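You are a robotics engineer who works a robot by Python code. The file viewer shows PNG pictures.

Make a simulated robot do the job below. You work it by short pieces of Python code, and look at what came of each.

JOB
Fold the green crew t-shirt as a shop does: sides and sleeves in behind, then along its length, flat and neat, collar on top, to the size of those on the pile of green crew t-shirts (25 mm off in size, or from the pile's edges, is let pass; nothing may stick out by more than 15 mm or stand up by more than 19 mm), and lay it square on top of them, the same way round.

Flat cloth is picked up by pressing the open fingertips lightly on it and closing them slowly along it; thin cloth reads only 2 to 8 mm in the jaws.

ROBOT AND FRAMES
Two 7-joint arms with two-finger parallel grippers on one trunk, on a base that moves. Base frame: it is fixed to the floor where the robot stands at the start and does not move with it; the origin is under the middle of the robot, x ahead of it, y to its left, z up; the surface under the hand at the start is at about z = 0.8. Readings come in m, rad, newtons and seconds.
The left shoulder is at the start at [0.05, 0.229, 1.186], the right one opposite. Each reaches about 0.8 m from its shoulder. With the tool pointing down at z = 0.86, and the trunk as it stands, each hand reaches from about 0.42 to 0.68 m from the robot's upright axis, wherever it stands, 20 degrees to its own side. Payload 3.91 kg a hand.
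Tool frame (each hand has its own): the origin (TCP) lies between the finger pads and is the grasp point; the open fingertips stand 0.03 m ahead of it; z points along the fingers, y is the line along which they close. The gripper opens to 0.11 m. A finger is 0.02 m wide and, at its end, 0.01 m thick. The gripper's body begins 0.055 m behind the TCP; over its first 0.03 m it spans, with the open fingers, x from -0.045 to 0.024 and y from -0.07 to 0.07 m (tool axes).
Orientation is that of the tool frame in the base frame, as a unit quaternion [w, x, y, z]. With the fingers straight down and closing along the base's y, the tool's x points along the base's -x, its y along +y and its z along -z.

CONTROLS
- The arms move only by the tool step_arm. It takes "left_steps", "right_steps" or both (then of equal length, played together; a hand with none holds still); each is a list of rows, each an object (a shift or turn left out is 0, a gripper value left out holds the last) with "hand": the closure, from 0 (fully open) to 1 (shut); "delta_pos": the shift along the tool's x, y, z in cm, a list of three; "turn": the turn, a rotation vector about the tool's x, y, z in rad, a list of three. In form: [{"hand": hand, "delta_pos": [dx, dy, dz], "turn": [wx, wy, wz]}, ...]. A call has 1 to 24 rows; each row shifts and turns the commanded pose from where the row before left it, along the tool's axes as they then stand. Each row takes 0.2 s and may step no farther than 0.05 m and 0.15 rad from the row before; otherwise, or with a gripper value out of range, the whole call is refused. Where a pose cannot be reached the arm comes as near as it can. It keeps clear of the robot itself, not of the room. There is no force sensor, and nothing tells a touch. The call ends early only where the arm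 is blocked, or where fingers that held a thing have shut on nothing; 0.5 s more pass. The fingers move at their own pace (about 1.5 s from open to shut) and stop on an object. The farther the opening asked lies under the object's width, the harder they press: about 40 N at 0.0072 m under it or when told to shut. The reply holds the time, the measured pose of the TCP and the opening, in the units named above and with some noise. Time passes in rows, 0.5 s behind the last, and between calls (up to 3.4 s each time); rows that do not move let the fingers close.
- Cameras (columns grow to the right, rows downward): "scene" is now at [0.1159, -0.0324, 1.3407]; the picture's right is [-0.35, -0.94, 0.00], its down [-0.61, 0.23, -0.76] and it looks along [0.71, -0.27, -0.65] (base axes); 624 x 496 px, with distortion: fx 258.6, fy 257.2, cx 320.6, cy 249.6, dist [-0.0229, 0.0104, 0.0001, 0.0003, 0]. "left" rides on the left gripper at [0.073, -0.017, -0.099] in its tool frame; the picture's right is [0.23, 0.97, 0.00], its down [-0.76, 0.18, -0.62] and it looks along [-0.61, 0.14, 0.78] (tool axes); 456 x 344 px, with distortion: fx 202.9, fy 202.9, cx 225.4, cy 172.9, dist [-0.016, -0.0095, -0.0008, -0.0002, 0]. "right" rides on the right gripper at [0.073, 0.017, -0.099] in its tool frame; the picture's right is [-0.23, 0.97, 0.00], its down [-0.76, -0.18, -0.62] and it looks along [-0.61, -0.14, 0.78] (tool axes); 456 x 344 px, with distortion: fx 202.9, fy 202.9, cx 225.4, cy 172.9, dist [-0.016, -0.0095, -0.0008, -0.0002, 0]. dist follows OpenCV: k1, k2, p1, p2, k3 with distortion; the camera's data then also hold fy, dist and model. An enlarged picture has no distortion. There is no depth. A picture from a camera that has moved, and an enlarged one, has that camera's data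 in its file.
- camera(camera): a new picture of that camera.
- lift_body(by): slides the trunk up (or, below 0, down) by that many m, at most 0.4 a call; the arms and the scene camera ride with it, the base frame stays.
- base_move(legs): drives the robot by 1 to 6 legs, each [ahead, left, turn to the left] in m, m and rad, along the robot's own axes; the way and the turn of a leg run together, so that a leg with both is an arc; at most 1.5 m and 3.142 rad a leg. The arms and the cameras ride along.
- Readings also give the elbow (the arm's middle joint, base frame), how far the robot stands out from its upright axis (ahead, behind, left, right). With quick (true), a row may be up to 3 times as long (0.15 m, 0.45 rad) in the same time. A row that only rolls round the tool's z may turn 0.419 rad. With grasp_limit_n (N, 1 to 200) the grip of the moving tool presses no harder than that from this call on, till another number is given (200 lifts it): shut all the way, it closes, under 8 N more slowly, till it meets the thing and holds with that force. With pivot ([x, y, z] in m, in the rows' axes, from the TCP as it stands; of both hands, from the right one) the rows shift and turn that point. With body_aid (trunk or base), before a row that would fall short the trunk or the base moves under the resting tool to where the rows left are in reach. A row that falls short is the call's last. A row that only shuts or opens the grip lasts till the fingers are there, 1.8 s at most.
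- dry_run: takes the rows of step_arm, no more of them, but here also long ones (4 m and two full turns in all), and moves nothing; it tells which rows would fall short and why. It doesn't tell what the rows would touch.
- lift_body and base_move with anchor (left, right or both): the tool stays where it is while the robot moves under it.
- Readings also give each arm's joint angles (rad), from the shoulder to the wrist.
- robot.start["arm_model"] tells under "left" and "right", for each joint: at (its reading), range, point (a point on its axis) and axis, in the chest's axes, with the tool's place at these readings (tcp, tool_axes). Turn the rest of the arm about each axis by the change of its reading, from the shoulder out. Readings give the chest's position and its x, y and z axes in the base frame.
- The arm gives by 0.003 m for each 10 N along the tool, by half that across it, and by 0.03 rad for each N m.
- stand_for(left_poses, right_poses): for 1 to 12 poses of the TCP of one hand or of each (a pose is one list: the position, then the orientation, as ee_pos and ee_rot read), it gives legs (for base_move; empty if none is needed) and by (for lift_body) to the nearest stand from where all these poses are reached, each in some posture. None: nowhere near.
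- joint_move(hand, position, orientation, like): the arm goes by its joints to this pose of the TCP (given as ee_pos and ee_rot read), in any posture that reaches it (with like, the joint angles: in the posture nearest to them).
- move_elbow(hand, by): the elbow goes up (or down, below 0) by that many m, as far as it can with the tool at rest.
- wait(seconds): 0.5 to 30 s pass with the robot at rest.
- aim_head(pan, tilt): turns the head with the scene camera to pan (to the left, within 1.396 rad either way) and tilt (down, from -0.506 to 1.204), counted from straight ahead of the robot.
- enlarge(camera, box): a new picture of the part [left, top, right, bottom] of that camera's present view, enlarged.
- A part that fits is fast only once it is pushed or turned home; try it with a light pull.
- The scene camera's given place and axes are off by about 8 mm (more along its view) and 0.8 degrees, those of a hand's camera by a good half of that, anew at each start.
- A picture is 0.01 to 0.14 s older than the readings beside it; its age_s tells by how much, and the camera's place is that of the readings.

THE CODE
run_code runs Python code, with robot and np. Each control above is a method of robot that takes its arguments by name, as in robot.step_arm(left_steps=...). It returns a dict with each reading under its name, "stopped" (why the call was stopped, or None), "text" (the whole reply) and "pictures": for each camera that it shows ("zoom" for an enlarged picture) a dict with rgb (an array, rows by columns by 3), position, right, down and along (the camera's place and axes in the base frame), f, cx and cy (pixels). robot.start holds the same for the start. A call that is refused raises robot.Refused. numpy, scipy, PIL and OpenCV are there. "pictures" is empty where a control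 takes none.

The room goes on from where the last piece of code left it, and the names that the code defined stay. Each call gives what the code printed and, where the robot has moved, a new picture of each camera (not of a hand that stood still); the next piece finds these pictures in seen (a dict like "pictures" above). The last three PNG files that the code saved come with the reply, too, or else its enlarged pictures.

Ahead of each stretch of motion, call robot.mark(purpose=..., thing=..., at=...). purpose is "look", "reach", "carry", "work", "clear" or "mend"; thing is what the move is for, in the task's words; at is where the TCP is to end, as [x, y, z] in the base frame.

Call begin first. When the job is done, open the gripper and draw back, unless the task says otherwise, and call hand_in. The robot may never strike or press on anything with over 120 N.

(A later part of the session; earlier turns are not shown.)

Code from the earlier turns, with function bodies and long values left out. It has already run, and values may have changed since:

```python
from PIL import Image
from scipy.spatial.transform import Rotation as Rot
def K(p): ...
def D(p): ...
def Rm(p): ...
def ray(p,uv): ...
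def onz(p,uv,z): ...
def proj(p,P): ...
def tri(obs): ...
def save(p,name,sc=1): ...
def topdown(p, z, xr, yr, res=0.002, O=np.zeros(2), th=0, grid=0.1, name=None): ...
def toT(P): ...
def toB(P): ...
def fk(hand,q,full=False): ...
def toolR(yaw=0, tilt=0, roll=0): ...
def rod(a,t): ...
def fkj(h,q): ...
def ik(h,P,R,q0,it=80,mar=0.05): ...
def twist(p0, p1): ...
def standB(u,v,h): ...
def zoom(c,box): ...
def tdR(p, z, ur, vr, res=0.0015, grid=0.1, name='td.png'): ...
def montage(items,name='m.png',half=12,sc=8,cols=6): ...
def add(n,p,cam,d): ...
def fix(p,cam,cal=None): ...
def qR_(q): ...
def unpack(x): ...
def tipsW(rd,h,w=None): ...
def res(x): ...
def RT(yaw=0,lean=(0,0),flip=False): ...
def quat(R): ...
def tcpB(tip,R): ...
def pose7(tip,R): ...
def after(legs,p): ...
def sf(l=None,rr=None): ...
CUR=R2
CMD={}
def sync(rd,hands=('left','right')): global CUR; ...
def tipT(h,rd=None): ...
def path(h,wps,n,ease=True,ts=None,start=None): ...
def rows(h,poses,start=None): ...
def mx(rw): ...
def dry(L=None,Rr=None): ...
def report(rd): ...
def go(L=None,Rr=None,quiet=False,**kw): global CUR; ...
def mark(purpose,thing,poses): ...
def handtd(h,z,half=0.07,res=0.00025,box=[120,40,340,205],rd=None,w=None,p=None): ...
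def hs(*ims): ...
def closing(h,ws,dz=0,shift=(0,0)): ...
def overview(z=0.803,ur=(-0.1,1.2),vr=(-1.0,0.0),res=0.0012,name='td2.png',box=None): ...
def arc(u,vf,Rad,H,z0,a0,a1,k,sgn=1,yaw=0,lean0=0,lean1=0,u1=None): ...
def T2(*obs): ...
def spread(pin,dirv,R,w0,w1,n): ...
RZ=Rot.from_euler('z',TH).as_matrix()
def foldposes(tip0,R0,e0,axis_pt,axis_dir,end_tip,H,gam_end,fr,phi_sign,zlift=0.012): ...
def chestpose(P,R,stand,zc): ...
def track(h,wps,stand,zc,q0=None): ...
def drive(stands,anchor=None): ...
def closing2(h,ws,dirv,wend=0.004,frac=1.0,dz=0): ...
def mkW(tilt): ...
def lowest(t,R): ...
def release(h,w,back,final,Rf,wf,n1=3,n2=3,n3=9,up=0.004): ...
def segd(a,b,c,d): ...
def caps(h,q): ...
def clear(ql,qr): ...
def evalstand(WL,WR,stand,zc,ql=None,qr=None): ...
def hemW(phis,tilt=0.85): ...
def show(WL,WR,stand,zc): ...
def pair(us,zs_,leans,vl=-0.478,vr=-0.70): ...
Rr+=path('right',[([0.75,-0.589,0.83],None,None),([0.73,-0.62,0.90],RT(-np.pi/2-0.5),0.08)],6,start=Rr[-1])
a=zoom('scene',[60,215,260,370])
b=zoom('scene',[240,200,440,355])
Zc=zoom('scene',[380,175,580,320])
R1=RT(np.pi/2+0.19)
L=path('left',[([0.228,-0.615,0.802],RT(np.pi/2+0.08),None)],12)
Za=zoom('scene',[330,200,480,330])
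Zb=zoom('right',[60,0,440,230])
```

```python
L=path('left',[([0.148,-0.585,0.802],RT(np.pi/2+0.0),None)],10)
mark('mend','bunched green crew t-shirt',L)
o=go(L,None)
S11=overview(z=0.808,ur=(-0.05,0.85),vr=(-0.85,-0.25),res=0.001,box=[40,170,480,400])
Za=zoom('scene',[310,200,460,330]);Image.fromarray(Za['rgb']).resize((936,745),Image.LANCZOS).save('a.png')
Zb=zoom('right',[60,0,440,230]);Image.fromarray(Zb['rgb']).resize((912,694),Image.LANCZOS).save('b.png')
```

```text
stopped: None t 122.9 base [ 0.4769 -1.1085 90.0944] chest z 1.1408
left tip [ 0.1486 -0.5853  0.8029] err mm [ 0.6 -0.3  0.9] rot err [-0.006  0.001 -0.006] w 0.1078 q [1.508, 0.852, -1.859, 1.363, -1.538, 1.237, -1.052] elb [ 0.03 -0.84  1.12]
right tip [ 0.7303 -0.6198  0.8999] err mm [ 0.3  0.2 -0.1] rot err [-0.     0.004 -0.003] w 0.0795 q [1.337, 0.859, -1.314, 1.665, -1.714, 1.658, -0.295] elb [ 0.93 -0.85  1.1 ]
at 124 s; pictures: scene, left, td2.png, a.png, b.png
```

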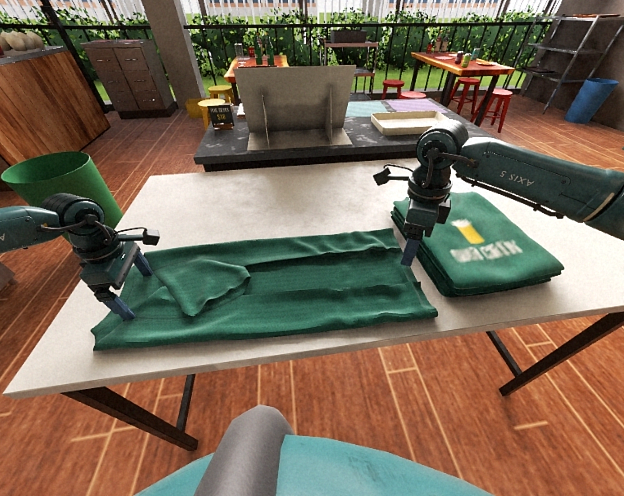

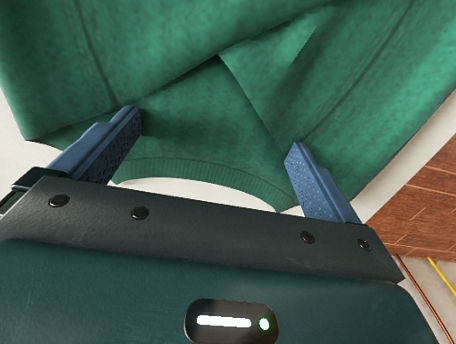

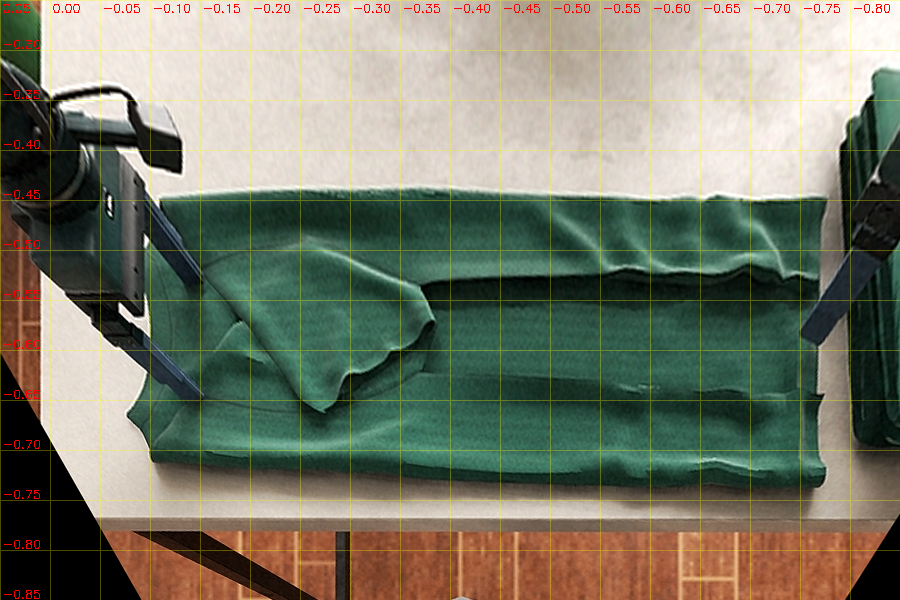

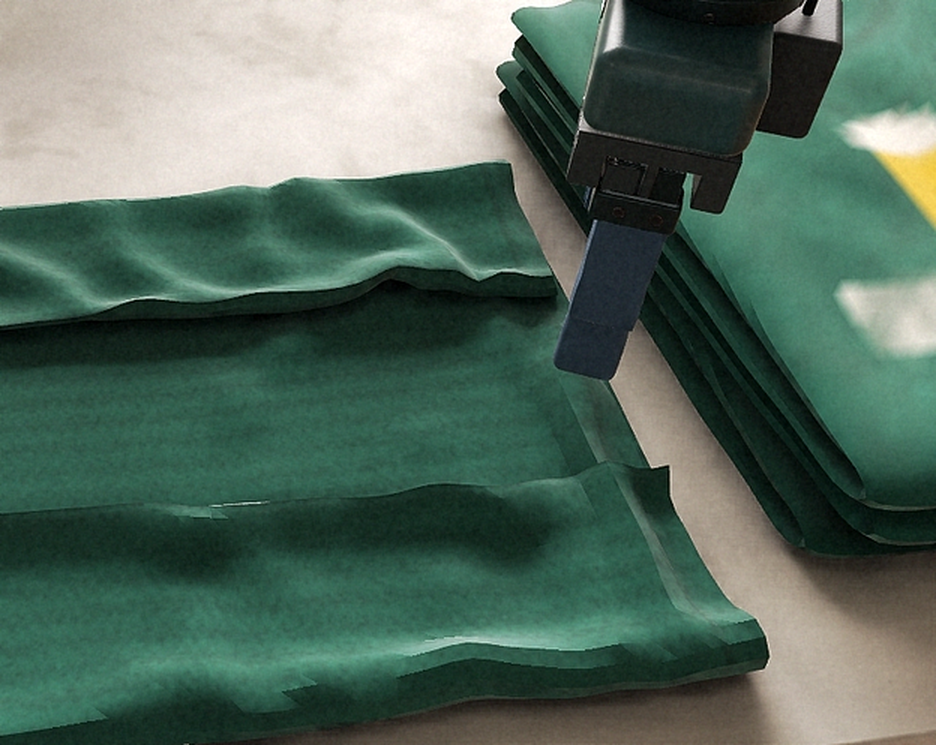

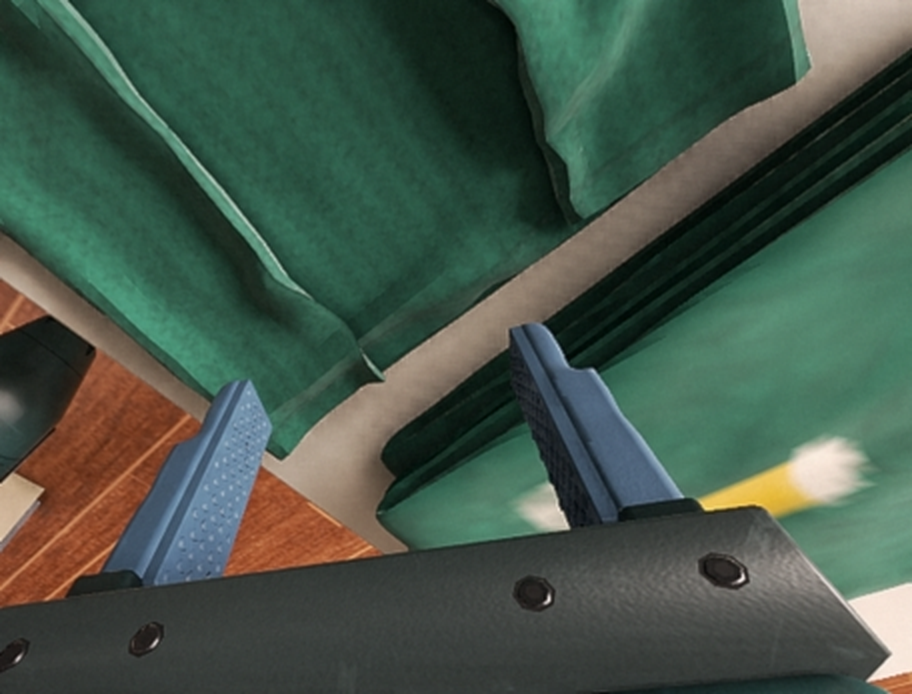

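```python
L=path('left',[([0.115,-0.584,0.802],None,None)],5)
mark('mend','bunched green crew t-shirt',L)
o=go(L,None,quiet=True)
L=path('left',[([0.117,-0.584,0.84],None,None),([0.25,-0.545,0.93],RT(np.pi*0.85),0.06),([0.36,-0.53,0.95],RT(np.pi+0.5),0.042)],20)
Rr=path('right',[([0.50,-0.72,0.95],RT(np.pi+0.58),0.042)],20)
dry(L,Rr)
# where the hands will be after the base has turned to the hem stand
def ride(h,stand,st=None):
    st=st or CMD[h];s0=after([],CUR['robot x, y, heading']);P,Rc=chestpose(st[0],st[1],s0,0)
    b=standB(stand[0],stand[1],np.radians(stand[2]));Rz=Rot.from_euler('z',b[2]).as_matrix()
    P2=Rz@P+[b[0],b[1],0];R2_=Rz@Rc;return toT(P2+R2_[:,2]*0.03),np.degrees(np.arctan2(*(RZ.T@R2_[:,0])[1::-1]))
print(ride('left',(0.5,-1.085,57),L[-1]),ride('right',(0.5,-1.085,57),Rr[-1]))
```

```text
{'left_steps': (np.float64(2.41), np.float64(0.159)), 'right_steps': (np.float64(1.64), np.float64(0.031))}
every row is in reach
(array([ 0.7179, -0.5365,  0.95  ]), np.float64(85.55346149013018)) (array([ 0.7315, -0.7721,  0.95  ]), np.float64(90.13712385117675))
at 126 s; pictures: scene, left
```

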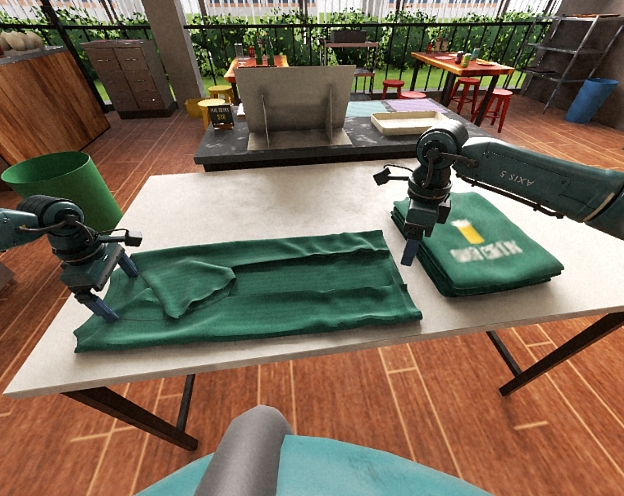

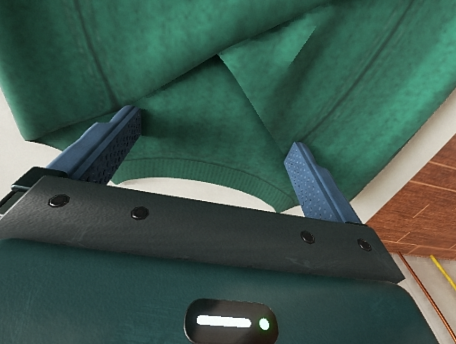

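```python
S12=overview(z=0.808,ur=(-0.05,0.85),vr=(-0.85,-0.25),res=0.001,box=[40,170,480,400])
def unride(tip,R,stand):
    P,Rc=chestpose(tcpB(tip,R),R,stand,0);s0=after([],CUR['robot x, y, heading'])
    b=standB(s0[0],s0[1],np.radians(s0[2]));Rz=Rot.from_euler('z',b[2]).as_matrix()
    P2=Rz@P+[b[0],b[1],0];R2_=Rz@Rc;return toT(P2+R2_[:,2]*0.03),R2_
STA=(0.50,-1.085,57)
tl,Rl=unride([0.715,-0.487,0.90],RT(np.pi),STA);tr,Rr2=unride([0.715,-0.70,0.90],RT(np.pi),STA);print(tl,tr)
L=path('left',[([0.117,-0.584,0.84],None,None),([0.21,-0.54,0.90],RT(np.pi*0.85),0.06),(tl,Rl,0.042)],22,ts=[0.14,0.6,1])
Rr=path('right',[(tr,Rr2,0.042)],22)
o=dry(L,Rr)
if 'every row' in o['text']:
    mark('reach','hem of the green crew t-shirt',L)
    o=go(L,Rr,quiet=True)
    o=drive([STA])
```

```text
[ 0.3305 -0.4902  0.9   ] [ 0.4468 -0.6686  0.9   ]
{'left_steps': (np.float64(1.8), np.float64(0.147)), 'right_steps': (np.float64(1.68), np.float64(0.029))}
every row is in reach
stopped: None t 132.7 base [ 0.4999 -1.0843 57.2067] chest z 1.1413
left tip [ 0.7129 -0.4877  0.8994] err mm [0. 0. 0.] rot err [0. 0. 0.] w 0.0417 q [1.62, 0.251, -1.789, 0.829, -1.396, 1.45, 1.143] elb [ 0.45 -0.63  1.15]
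right tip [ 0.7133 -0.6998  0.8995] err mm [0. 0. 0.] rot err [0. 0. 0.] w 0.0426 q [1.349, 0.15, -1.368, 1.529, -1.799, 1.726, 0.761] elb [ 0.9  -0.93  1.08]
at 133 s; pictures: scene, right, left, td2.png
```

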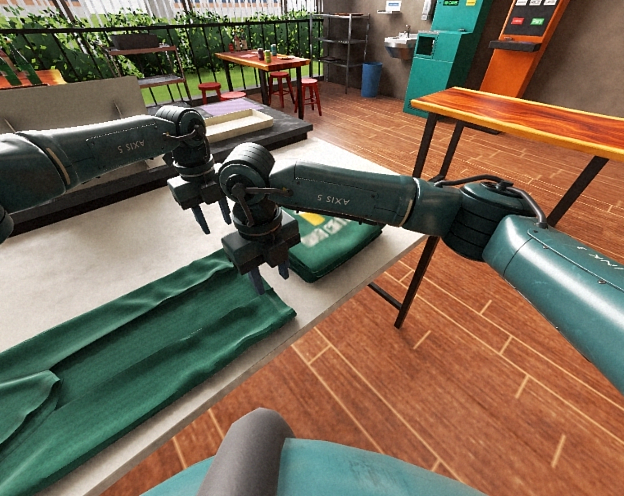

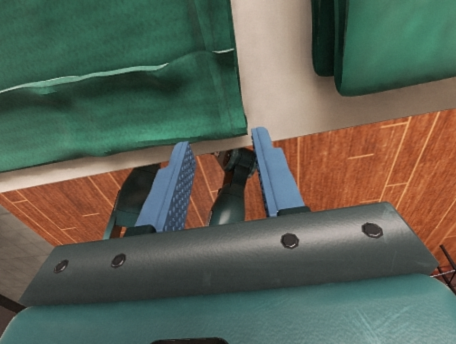

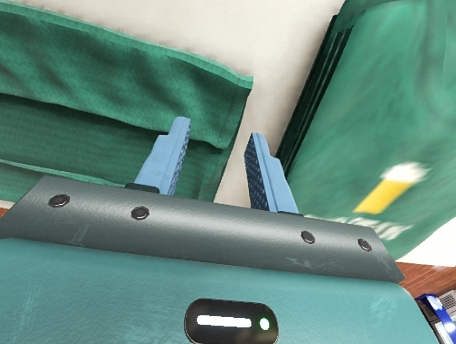

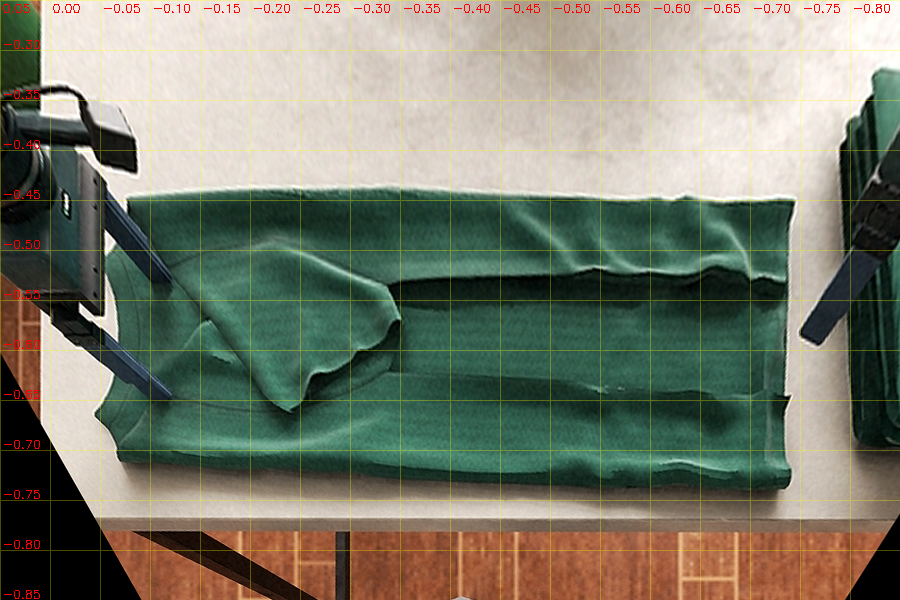

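```python
Image.fromarray(hs(handtd('left',0.807,half=0.08,res=0.0003,box=[130,40,330,200]),handtd('right',0.81,half=0.08,res=0.0003,box=[130,20,330,180]))).save('td.png')
```

```text
at 133 s; pictures: td.png
```

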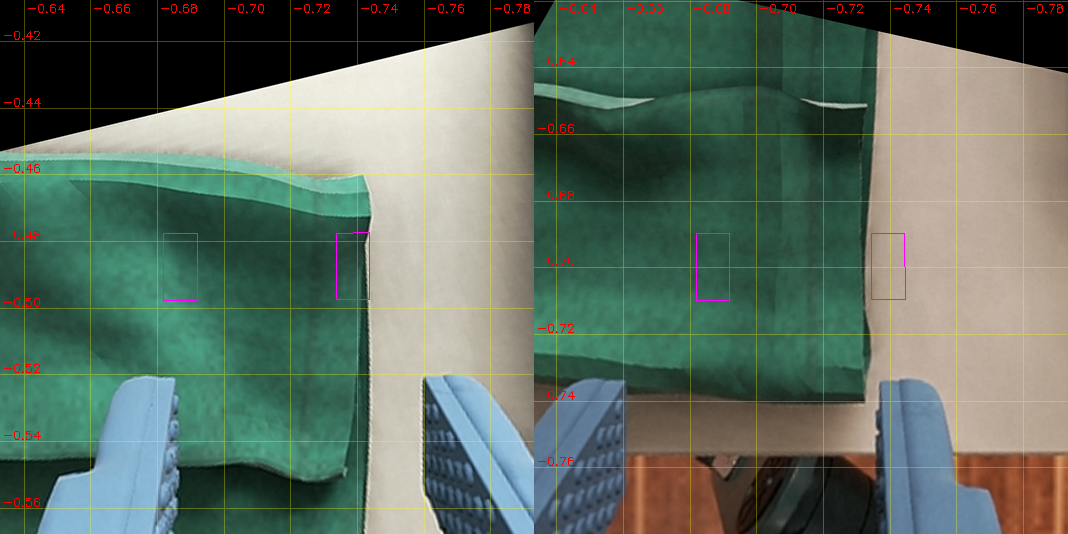

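```python
RH=RT(np.pi,(-0.08,0))
L=path('left',[([0.732,-0.497,0.83],RH,0.038),([0.732,-0.497,0.7992],None,None)],8)
Rr=path('right',[([0.722,-0.700,0.83],RH,0.038),([0.722,-0.700,0.8032],None,None)],8)
o=dry(L,Rr)
if 'every row' in o['text']:
    mark('reach','hem of the green crew t-shirt',L)
    o=go(L,Rr)
    a=zoom('left',[140,80,320,200]);b=zoom('right',[140,80,320,200])
    Image.fromarray(hs(a['rgb'],b['rgb'])).save('z.png')
```

```text
{'left_steps': (np.float64(1.65), np.float64(0.018)), 'right_steps': (np.float64(1.54), np.float64(0.018))}
every row is in reach
stopped: None t 134.6 base [ 0.5    -1.0842 57.2067] chest z 1.1417
left tip [ 0.7318 -0.4969  0.8027] err mm [-0.2  0.1  3.5] rot err [ 0.003  0.002 -0.004] w 0.0389 q [1.421, 0.002, -1.834, 0.422, -1.436, 1.395, 1.007] elb [ 0.52 -0.67  1.09]
right tip [ 0.7219 -0.7001  0.8056] err mm [-0.1 -0.1  2.4] rot err [ 0.005  0.002 -0.001] w 0.0395 q [1.189, 0.197, -1.436, 1.452, -1.881, 1.527, 0.649] elb [ 0.91 -0.95  1.03]
at 135 s; pictures: scene, right, left, z.png
```

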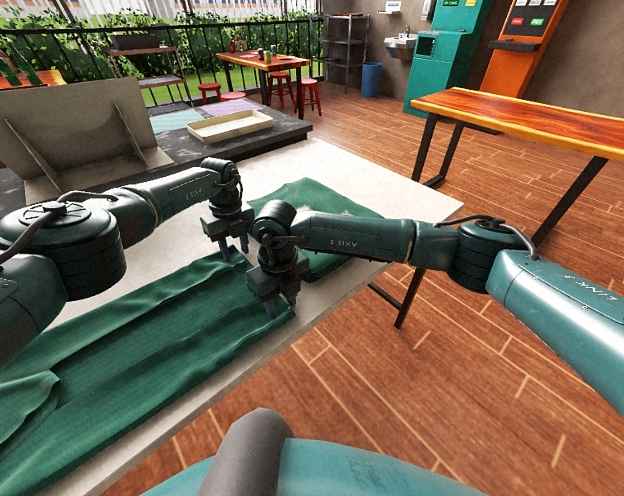

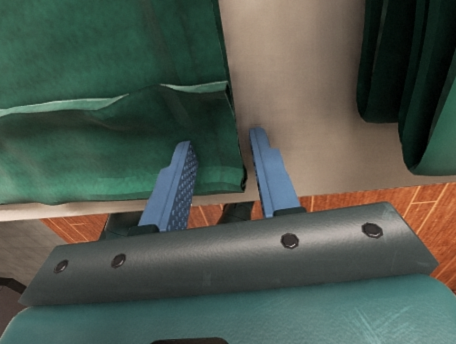

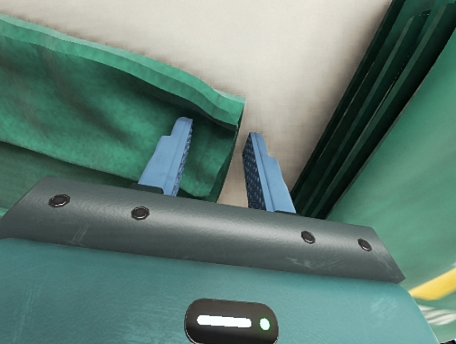

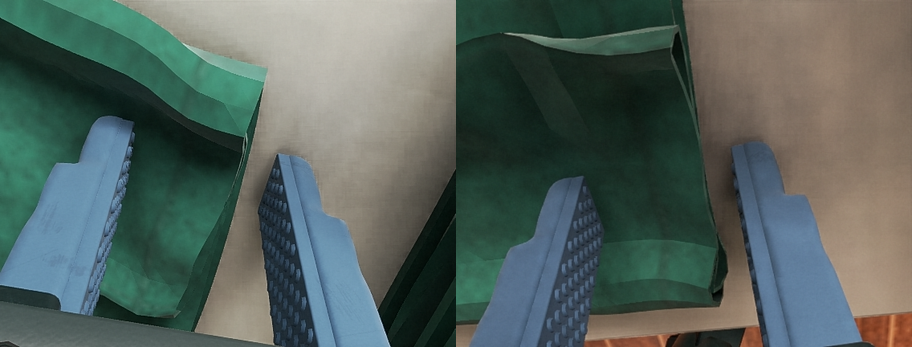

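```python
ws=[0.0345,0.031,0.0275,0.024,0.0205,0.017,0.0135,0.010,0,0]
L=closing2('left',ws,(-1,0),wend=0.006);Rr=closing2('right',ws,(-1,0),wend=0.006)
mark('reach','pinch the hem of the green crew t-shirt',L)
o=go(L,Rr)
a=zoom('left',[130,50,330,200]);b=zoom('right',[130,50,330,200])
Image.fromarray(hs(a['rgb'],b['rgb'])).save('z.png')
```

```text
stopped: None t 137.6 base [ 0.4999 -1.0843 57.2067] chest z 1.1414
left tip [ 0.7166 -0.4967  0.8035] err mm [0.6 0.3 4.3] rot err [-0.001  0.     0.003] w 0.005 q [1.443, 0.106, -1.84, 0.602, -1.445, 1.377, 1.072] elb [ 0.49 -0.65  1.1 ]
right tip [ 0.7065 -0.6997  0.8067] err mm [0.5 0.3 3.5] rot err [-0.001  0.     0.   ] w 0.0039 q [1.189, 0.162, -1.443, 1.452, -1.89, 1.534, 0.684] elb [ 0.9  -0.94  1.03]
at 138 s; pictures: scene, right, left, z.png
```

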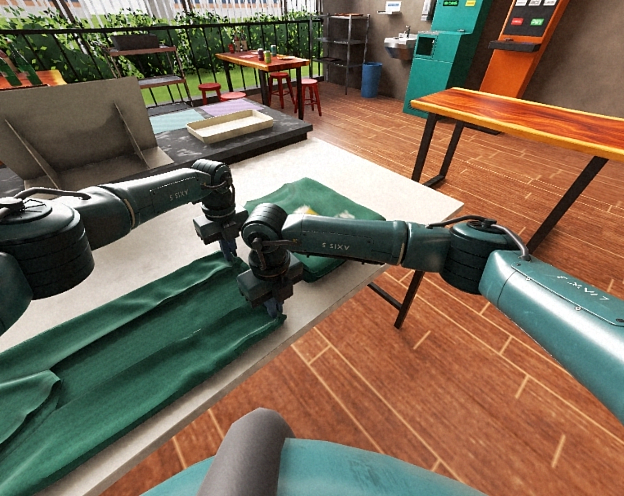

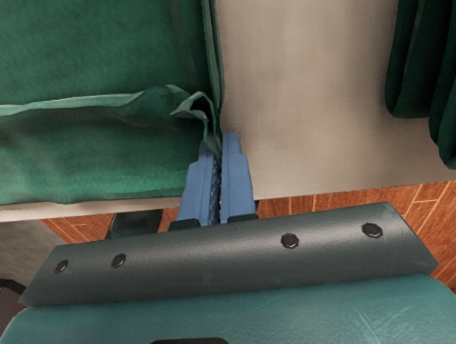

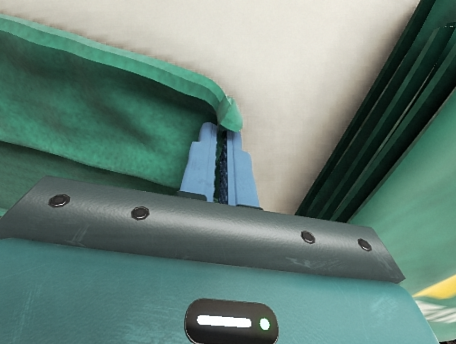

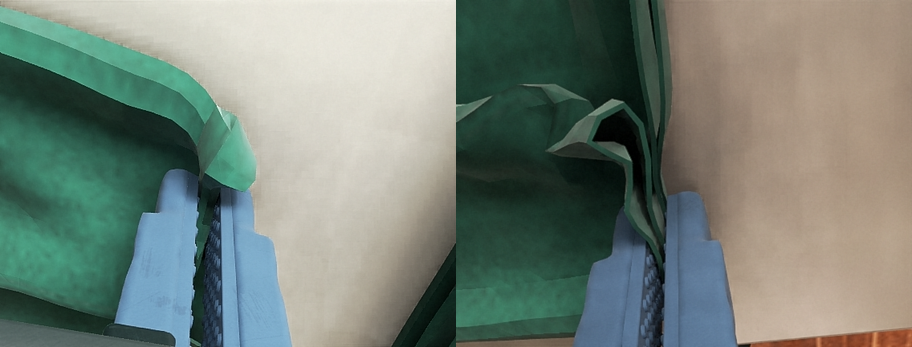

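```python
def two(wp,n,dl=(0.005,0.1015),**kw):
    """wp: (u, v centre, z, lean); left is the far hand"""
    L=path('left',[([u+dl[0],v+dl[1],z-0.002],RT(np.pi,(l,0)),None) for u,v,z,l in wp],n,**kw)
    Rr=path('right',[([u-dl[0],v-dl[1],z+0.002],RT(np.pi,(l,0)),None) for u,v,z,l in wp],n,**kw)
    return L,Rr
L,Rr=two([(0.692,-0.597,0.865,0.05),(0.657,-0.595,0.945,0.2),(0.612,-0.592,1.012,0.35)],13)
o=dry(L,Rr)
for st,uu in [((0.335,-1.09,57),0.612)]:
    WL,WR=pair([uu],[1.012],[0.35],-0.49,-0.693);show(WL,WR,st,1.142)
WL,WR=pair([0.205,0.15,0.12],[1.012,0.93,0.845],[0.35,0.65,0.85],-0.48,-0.683);show(WL,WR,(-0.075,-1.09,57),1.142)
```

```text
{'left_steps': (np.float64(2.36), np.float64(0.04)), 'right_steps': (np.float64(2.36), np.float64(0.04))}
every row is in reach
(0.335, -1.09, 57) 0.0 0.08 [0.] [0.]
[[ 1.63  0.29 -1.39  0.85 -1.51  1.44  1.14]]
[[ 1.66  0.09 -1.44  1.43 -1.77  1.96  0.7 ]]
(-0.075, -1.09, 57) 0.014 0.074 [0. 0. 0.] [0.   0.   0.01]
[[ 1.64  0.25 -1.39  0.75 -1.51  1.44  1.08]
 [ 1.35  0.66 -1.31  1.28 -1.49  1.04  1.09]
 [ 1.06  0.77 -1.22  1.31 -1.36  0.75  0.8 ]]
[[ 1.66  0.07 -1.43  1.38 -1.79  1.95  0.67]
 [ 1.58 -0.19 -1.7   1.31 -1.93  1.96  0.87]
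 [ 1.37 -0.35 -1.87  1.15 -2.14  1.96  0.93]]
at 138 s; pictures: scene
```

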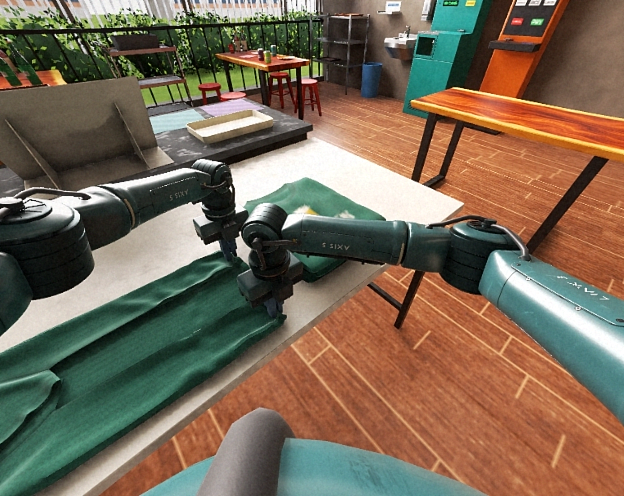

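```python
mark('work','fold the green crew t-shirt along its length',L)
o=go(L,Rr)
o=robot.aim_head(pan=0.42,tilt=0.75);CUR=o
```

```text
stopped: None t 140.8 base [ 0.4999 -1.0843 57.2067] chest z 1.1415
left tip [ 0.6168 -0.49    1.0104] err mm [-0.2  0.5  0.4] rot err [ 0.001  0.002 -0.004] w 0.0045 q [1.768, 0.836, -1.628, 1.457, -1.323, 1.347, 1.196] elb [ 0.27 -0.62  1.18]
right tip [ 0.6075 -0.6935  1.0144] err mm [ 0.5 -0.   0.4] rot err [ 0.002  0.    -0.001] w 0.0036 q [1.901, -0.311, -1.639, 1.269, -1.415, 1.794, 0.963] elb [ 0.77 -0.88  1.23]
at 142 s; pictures: scene, right, left
```

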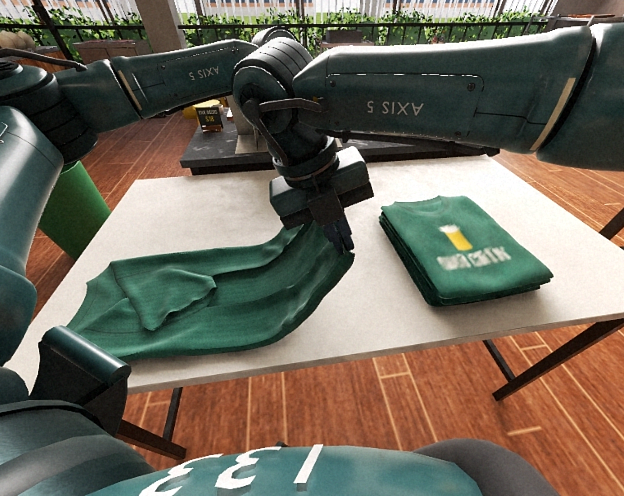

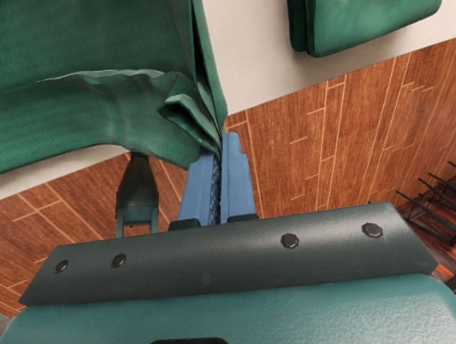

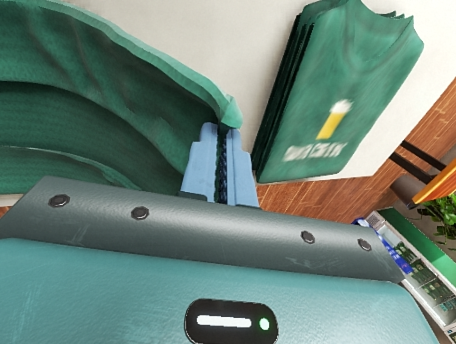

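```python
robot.mark(purpose='work',thing='fold the green crew t-shirt along its length',at=[float(x) for x in toB([0.215,-0.49,1.04])])
o=drive([(0.10,-1.087,57.2)])
S13=overview(z=0.808,ur=(-0.05,0.85),vr=(-0.85,-0.25),res=0.001)
```

```text
stopped: None t 146.0 base [ 0.0935 -1.0822 57.0348] chest z 1.1414
left tip [ 0.2149 -0.491   1.0099] err mm [0. 0. 0.] rot err [0. 0. 0.] w 0.0045 q [1.766, 0.834, -1.628, 1.457, -1.323, 1.347, 1.196] elb [-0.13 -0.62  1.18]
right tip [ 0.2054 -0.6941  1.0141] err mm [0. 0. 0.] rot err [0. 0. 0.] w 0.0036 q [1.899, -0.309, -1.639, 1.271, -1.417, 1.792, 0.963] elb [ 0.37 -0.88  1.23]
at 146 s; pictures: scene, right, left, td2.png
```

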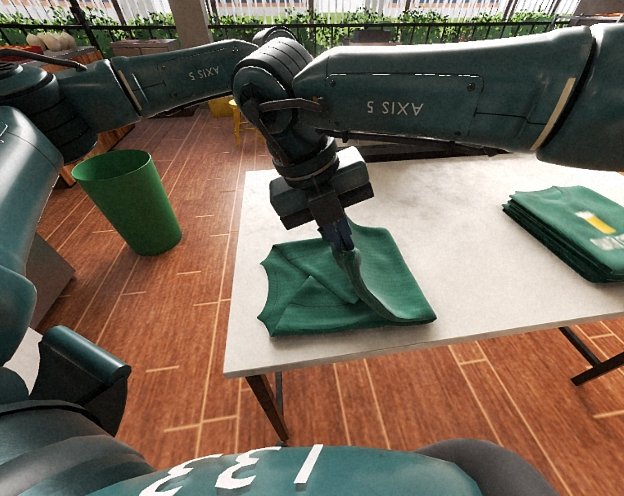

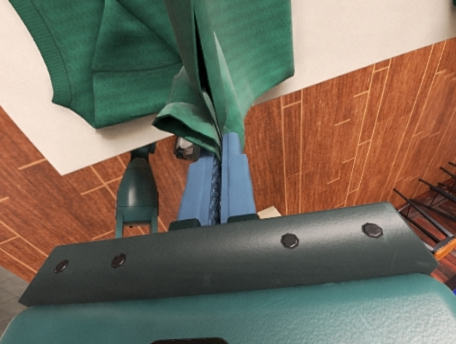

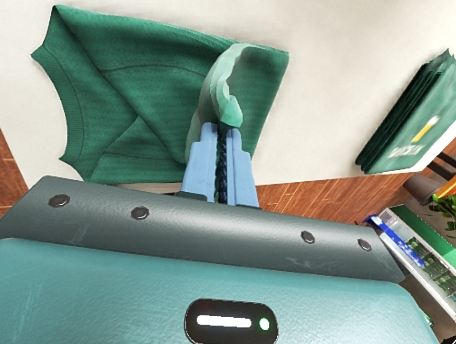

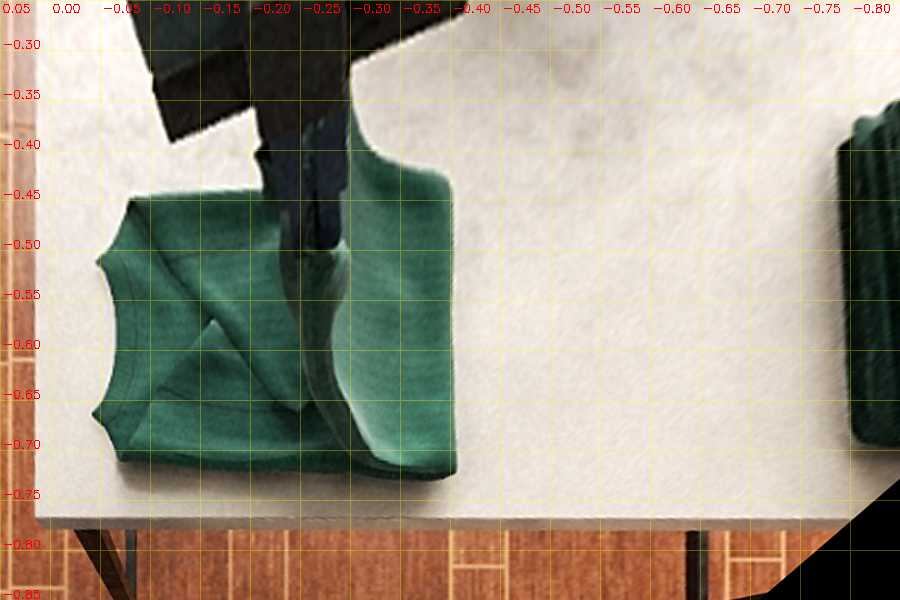

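```python
robot.mark(purpose='work',thing='fold the green crew t-shirt along its length',at=[float(x) for x in CMD['left'][0]])
o=drive([(-0.03,-1.09,54),(-0.135,-1.06,50)],anchor='both')
L,Rr=two([(0.175,-0.588,0.955,0.55),(0.14,-0.585,0.89,0.75),(0.122,-0.583,0.848,0.85)],13)
o=dry(L,Rr)
print([round(lowest(toT(p[0]+p[1][:,2]*0.03),p[1]),3) for p in L[-3:]])
```

```text
stopped: None t 152.1 base [-0.1348 -1.0624 49.9874] chest z 1.1413
left tip [ 0.2151 -0.4903  1.0098] err mm [0. 0. 0.] rot err [0. 0. 0.] w 0.0045 q [1.724, 0.279, -1.623, 0.826, -1.344, 1.333, 1.236] elb [-0.14 -0.6   1.19]
right tip [ 0.206  -0.6938  1.0135] err mm [0. 0. 0.] rot err [0. 0. 0.] w 0.0036 q [1.878, 0.124, -1.719, 1.426, -1.546, 1.698, 0.564] elb [ 0.28 -0.96  1.23]
{'left_steps': (np.float64(1.98), np.float64(0.052)), 'right_steps': (np.float64(1.98), np.float64(0.052))}
every row is in reach
[np.float64(0.872), np.float64(0.859), np.float64(0.85)]
at 152 s; pictures: scene
```

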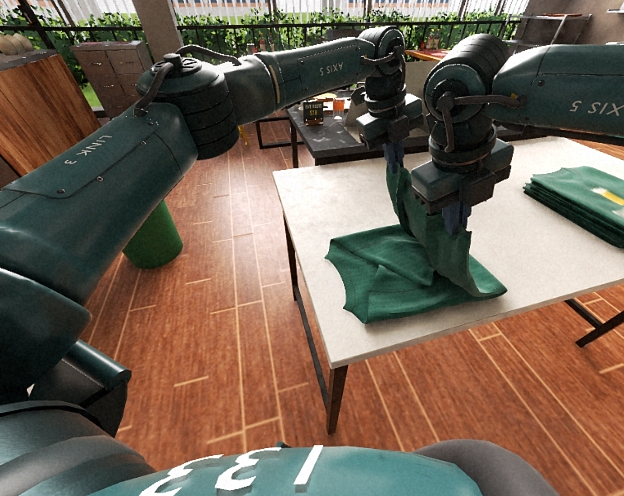

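```python
mark('work','fold the green crew t-shirt along its length',L)
o=go(L,Rr)
Z14=zoom('scene',[310,190,530,350])
a=handtd('left',0.815,half=0.11,res=0.0004,box=[60,0,400,220]);b=handtd('right',0.815,half=0.11,res=0.0004,box=[60,0,400,220])
Image.fromarray(hs(a,b)).save('td.png')
tdR(fix(Z14,'scene'),0.812,(-0.02,0.48),(-0.8,-0.35),res=0.0007,grid=0.05,name='td2.png');save(Z14,'z.png')
```

```text
stopped: None t 155.7 base [-0.1349 -1.0624 49.9874] chest z 1.1424
left tip [ 0.1275 -0.4809  0.846 ] err mm [ 0.5  0.6 -0. ] rot err [-0.002  0.003  0.002] w 0.0039 q [1.234, 0.846, -1.543, 1.431, -1.36, 0.52, 1.035] elb [-0.31 -0.58  1.07]
right tip [ 0.1168 -0.6847  0.8504] err mm [-0.2 -0.2  0.4] rot err [ 0.001 -0.003  0.003] w 0.0036 q [1.578, -0.412, -2.1, 1.218, -1.873, 1.77, 0.963] elb [ 0.14 -0.87  1.13]
at 156 s; pictures: scene, right, left, td.png, td2.png, z.png
```

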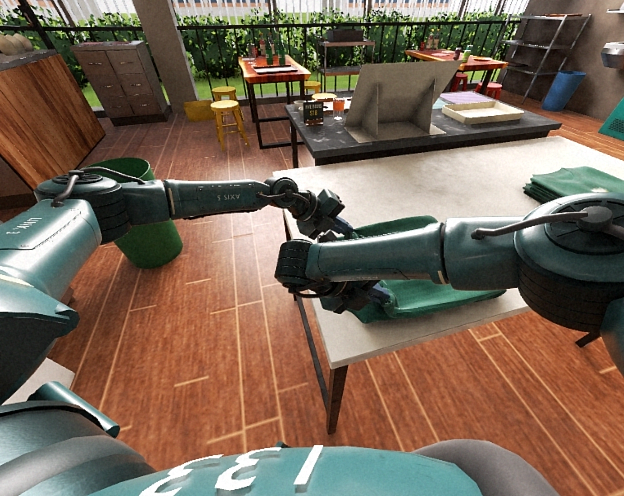

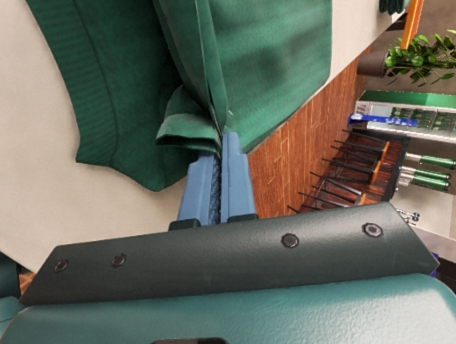

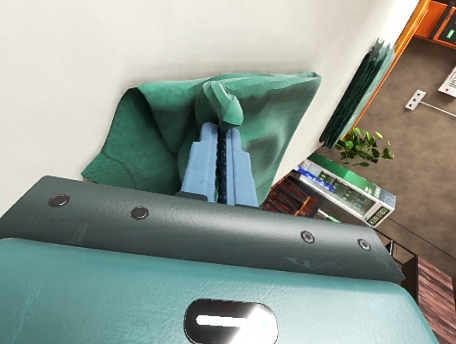

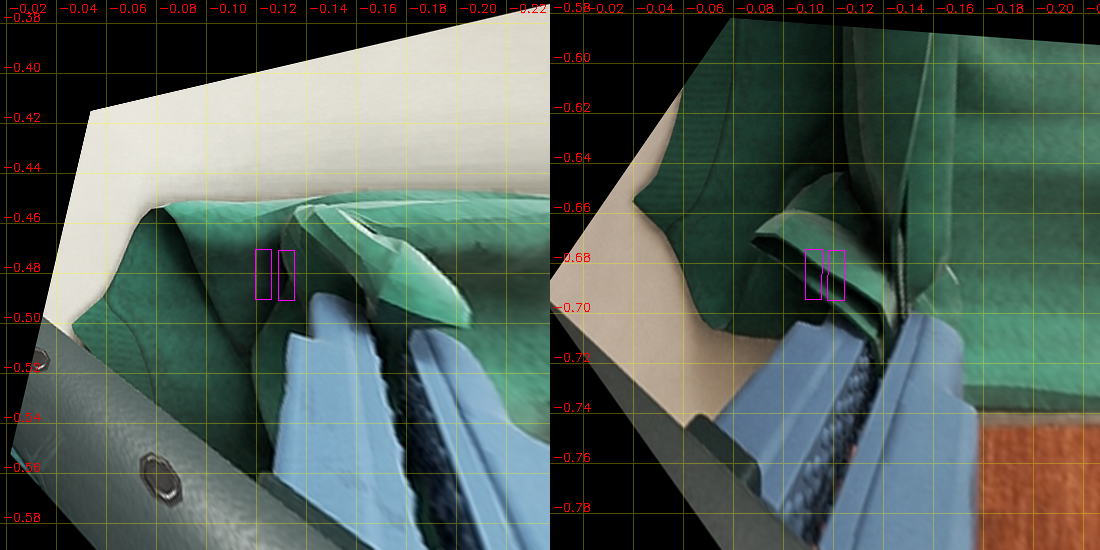

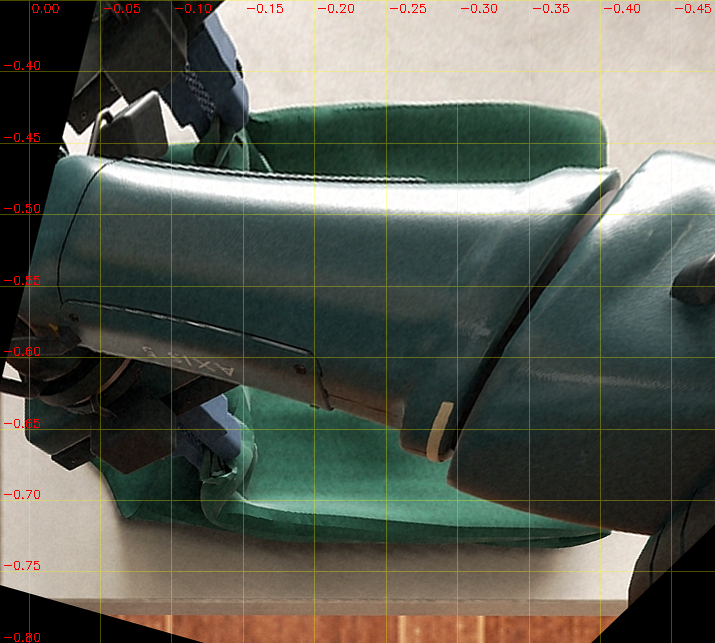

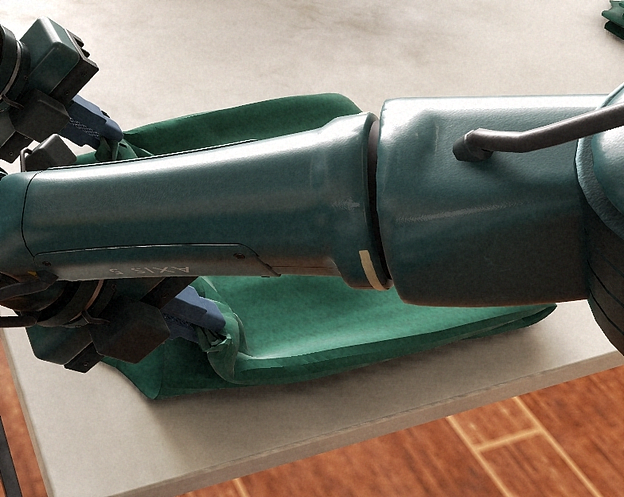

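```python
for ln in [0.85,0.75,0.65,0.55]:
    L=path('left',[([0.099,-0.481,0.834],RT(np.pi,(0.85,0)),None)],6)
    Rr=path('right',[([0.089,-0.684,0.838],RT(np.pi,(ln,0)),None)],6)
    o=dry(L,Rr)
    if 'every row' in o['text']: break
print(ln)
if 'every row' in o['text']:
    mark('work','fold the green crew t-shirt along its length',L)
    o=go(L,Rr)
    Z14=zoom('scene',[310,190,530,350])
    a=zoom('left',[60,20,360,220]);b=zoom('right',[60,0,360,200]);Image.fromarray(hs(a['rgb'],b['rgb'])).save('td.png')
    tdR(fix(Z14,'scene'),0.812,(-0.02,0.48),(-0.8,-0.35),res=0.0007,grid=0.05,name='td2.png')
```

```text
{'left_steps': (np.float64(0.63), np.float64(0.0)), 'right_steps': (np.float64(0.63), np.float64(0.0))}
every row is in reach
0.85
stopped: None t 160.4 base [-0.1349 -1.0624 49.9874] chest z 1.1415
left tip [ 0.0996 -0.481   0.8332] err mm [ 0.6  0.  -0.8] rot err [-0.001  0.002  0.002] w 0.0039 q [1.189, 0.918, -1.531, 1.478, -1.328, 0.501, 0.972] elb [-0.34 -0.58  1.07]
right tip [ 0.0896 -0.6843  0.8376] err mm [ 0.6 -0.3 -0.4] rot err [-0.001 -0.004  0.002] w 0.0036 q [1.346, -0.408, -1.901, 1.148, -2.185, 1.953, 0.888] elb [ 0.14 -0.87  1.07]
at 161 s; pictures: scene, right, left, td.png, td2.png
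```

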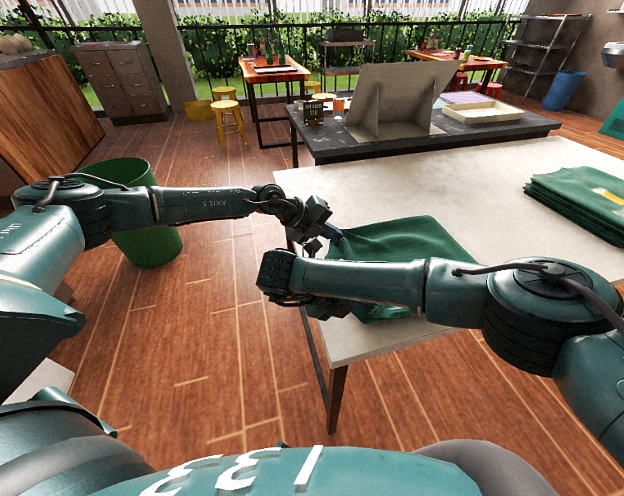

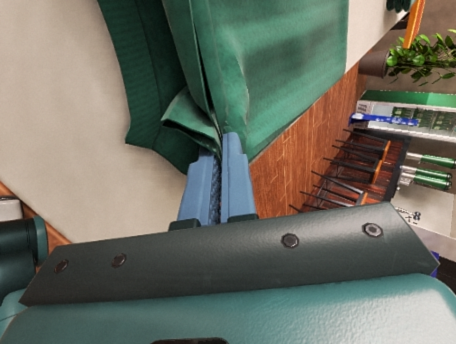

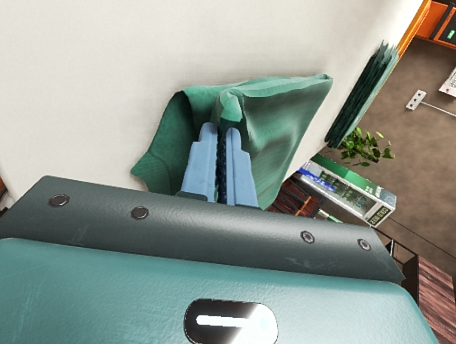

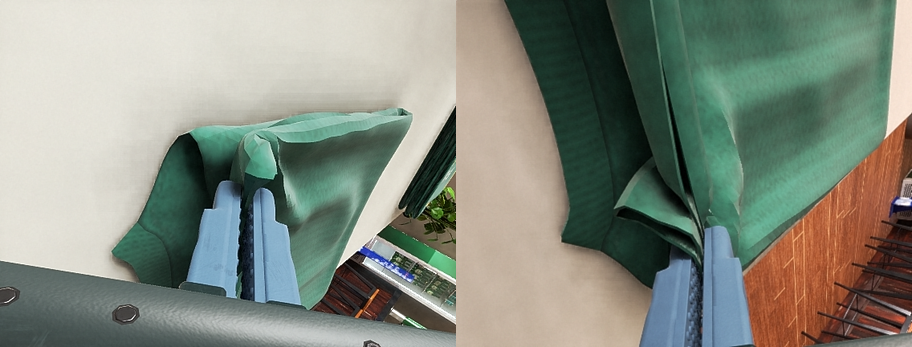

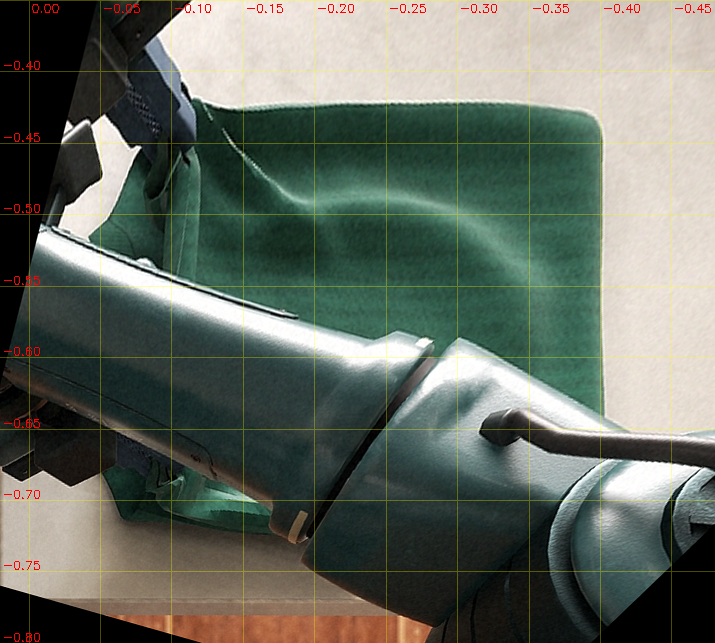

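```python
def rel2(h,ln2):
    t=tipT(h)
    P_=path(h,[(t+[0,0,0.003],None,0.02)],3,ease=False)
    P_+=path(h,[(t+[-0.027,0,0.027],RT(np.pi,(ln2,0)),None),(t+[-0.02,0,0.075],RT(np.pi,(0.45,0)),0.03),(t+[0.06,0,0.12],RT(np.pi,(0.0,0)),0.05)],14,start=P_[-1])
    return P_
for ln2 in [0.85,0.75,0.65]:
    L=rel2('left',0.85);Rr=rel2('right',ln2);o=dry(L,Rr)
    if 'every row' in o['text']: break
if 'every row' in o['text']:
    mark('clear','hem of the green crew t-shirt',L)
    o=go(L,Rr)
    Z15=zoom('scene',[310,190,530,350]);save(Z15,'z.png')
    tdR(fix(Z15,'scene'),0.815,(-0.02,0.48),(-0.8,-0.35),res=0.0007,grid=0.05,name='td2.png')
```

```text
{'left_steps': (np.float64(2.01), np.float64(0.129)), 'right_steps': (np.float64(2.01), np.float64(0.129))}
right hand would fall short: row 5, 6 (row 5: joint 2, 6 at its end (1 is at the shoulder); short by 0.011 m and 0.0 rad; another posture of the arm reaches the last pose; with body_aid the robot looks for a place from which the rows are in reach)
{'left_steps': (np.float64(2.01), np.float64(0.129)), 'right_steps': (np.float64(1.92), np.float64(0.097))}
every row is in reach
stopped: None t 164.6 base [-0.1349 -1.0624 49.9874] chest z 1.1418
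left tip [ 0.1586 -0.4805  0.9542] err mm [-0.4  0.5  0.2] rot err [-0.002 -0.001 -0.   ] w 0.0504 q [1.669, 0.182, -1.705, 0.651, -1.419, 1.576, 1.162] elb [-0.11 -0.62  1.17]
right tip [ 0.1486 -0.6838  0.9581] err mm [-0.4  0.2  0.1] rot err [-0.003  0.005 -0.003] w 0.0487 q [1.58, 0.138, -1.464, 1.393, -1.587, 1.676, 0.555] elb [ 0.29 -0.95  1.15]
at 165 s; pictures: scene, right, left, z.png, td2.png
```

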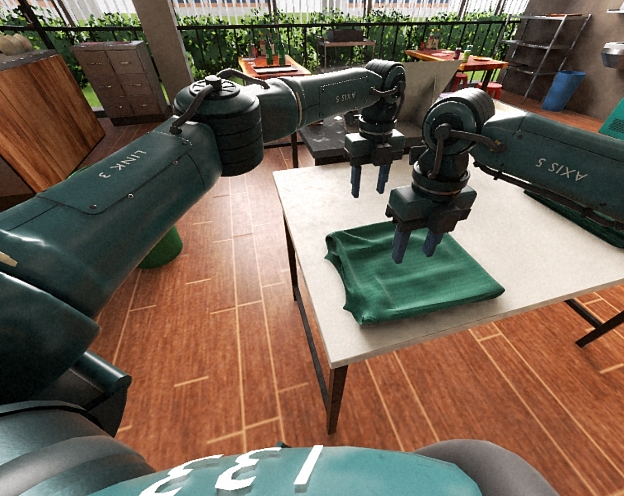

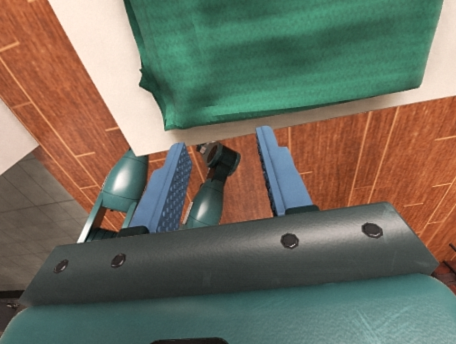

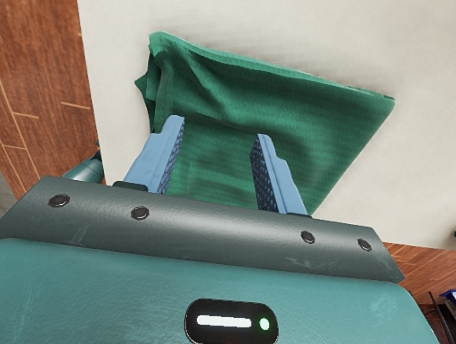

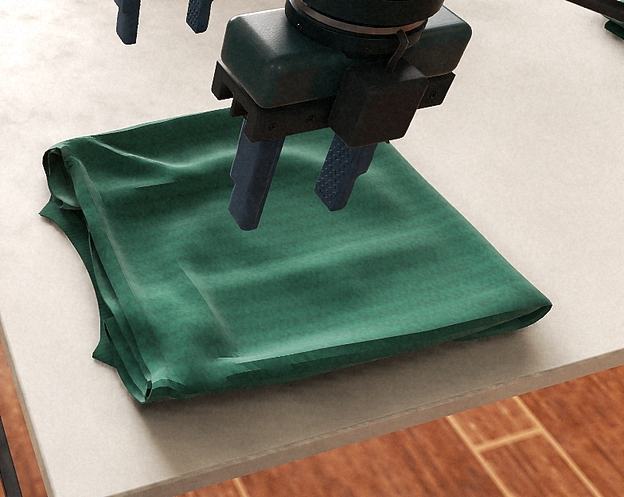

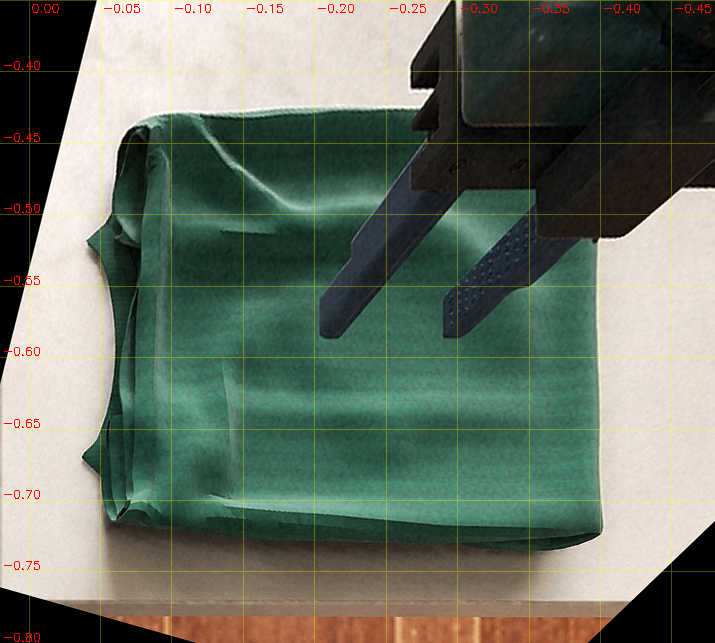

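```python
Zl15=zoom('left',[110,10,420,230]);Zr15=zoom('right',[100,0,456,170])
a=tdR(fix(Zl15,'left'),0.815,(0.0,0.44),(-0.78,-0.38),res=0.0007,grid=0.02,name=None)
b=tdR(fix(Zr15,'right'),0.815,(0.0,0.44),(-0.78,-0.38),res=0.0007,grid=0.02,name=None)
Image.fromarray(hs(a,b)).save('td.png')
Zs15=zoom('scene',[312,220,402,330]);Zl15b=zoom('left',[120,20,230,140]);Zr15b=zoom('right',[105,0,215,140])
save(Zs15,'z.png',1.5);Image.fromarray(hs(Zl15b['rgb'],Zr15b['rgb'])).resize((1368,520),Image.LANCZOS).save('z2.png')
```

```text
at 165 s; pictures: td.png, z.png, z2.png
```

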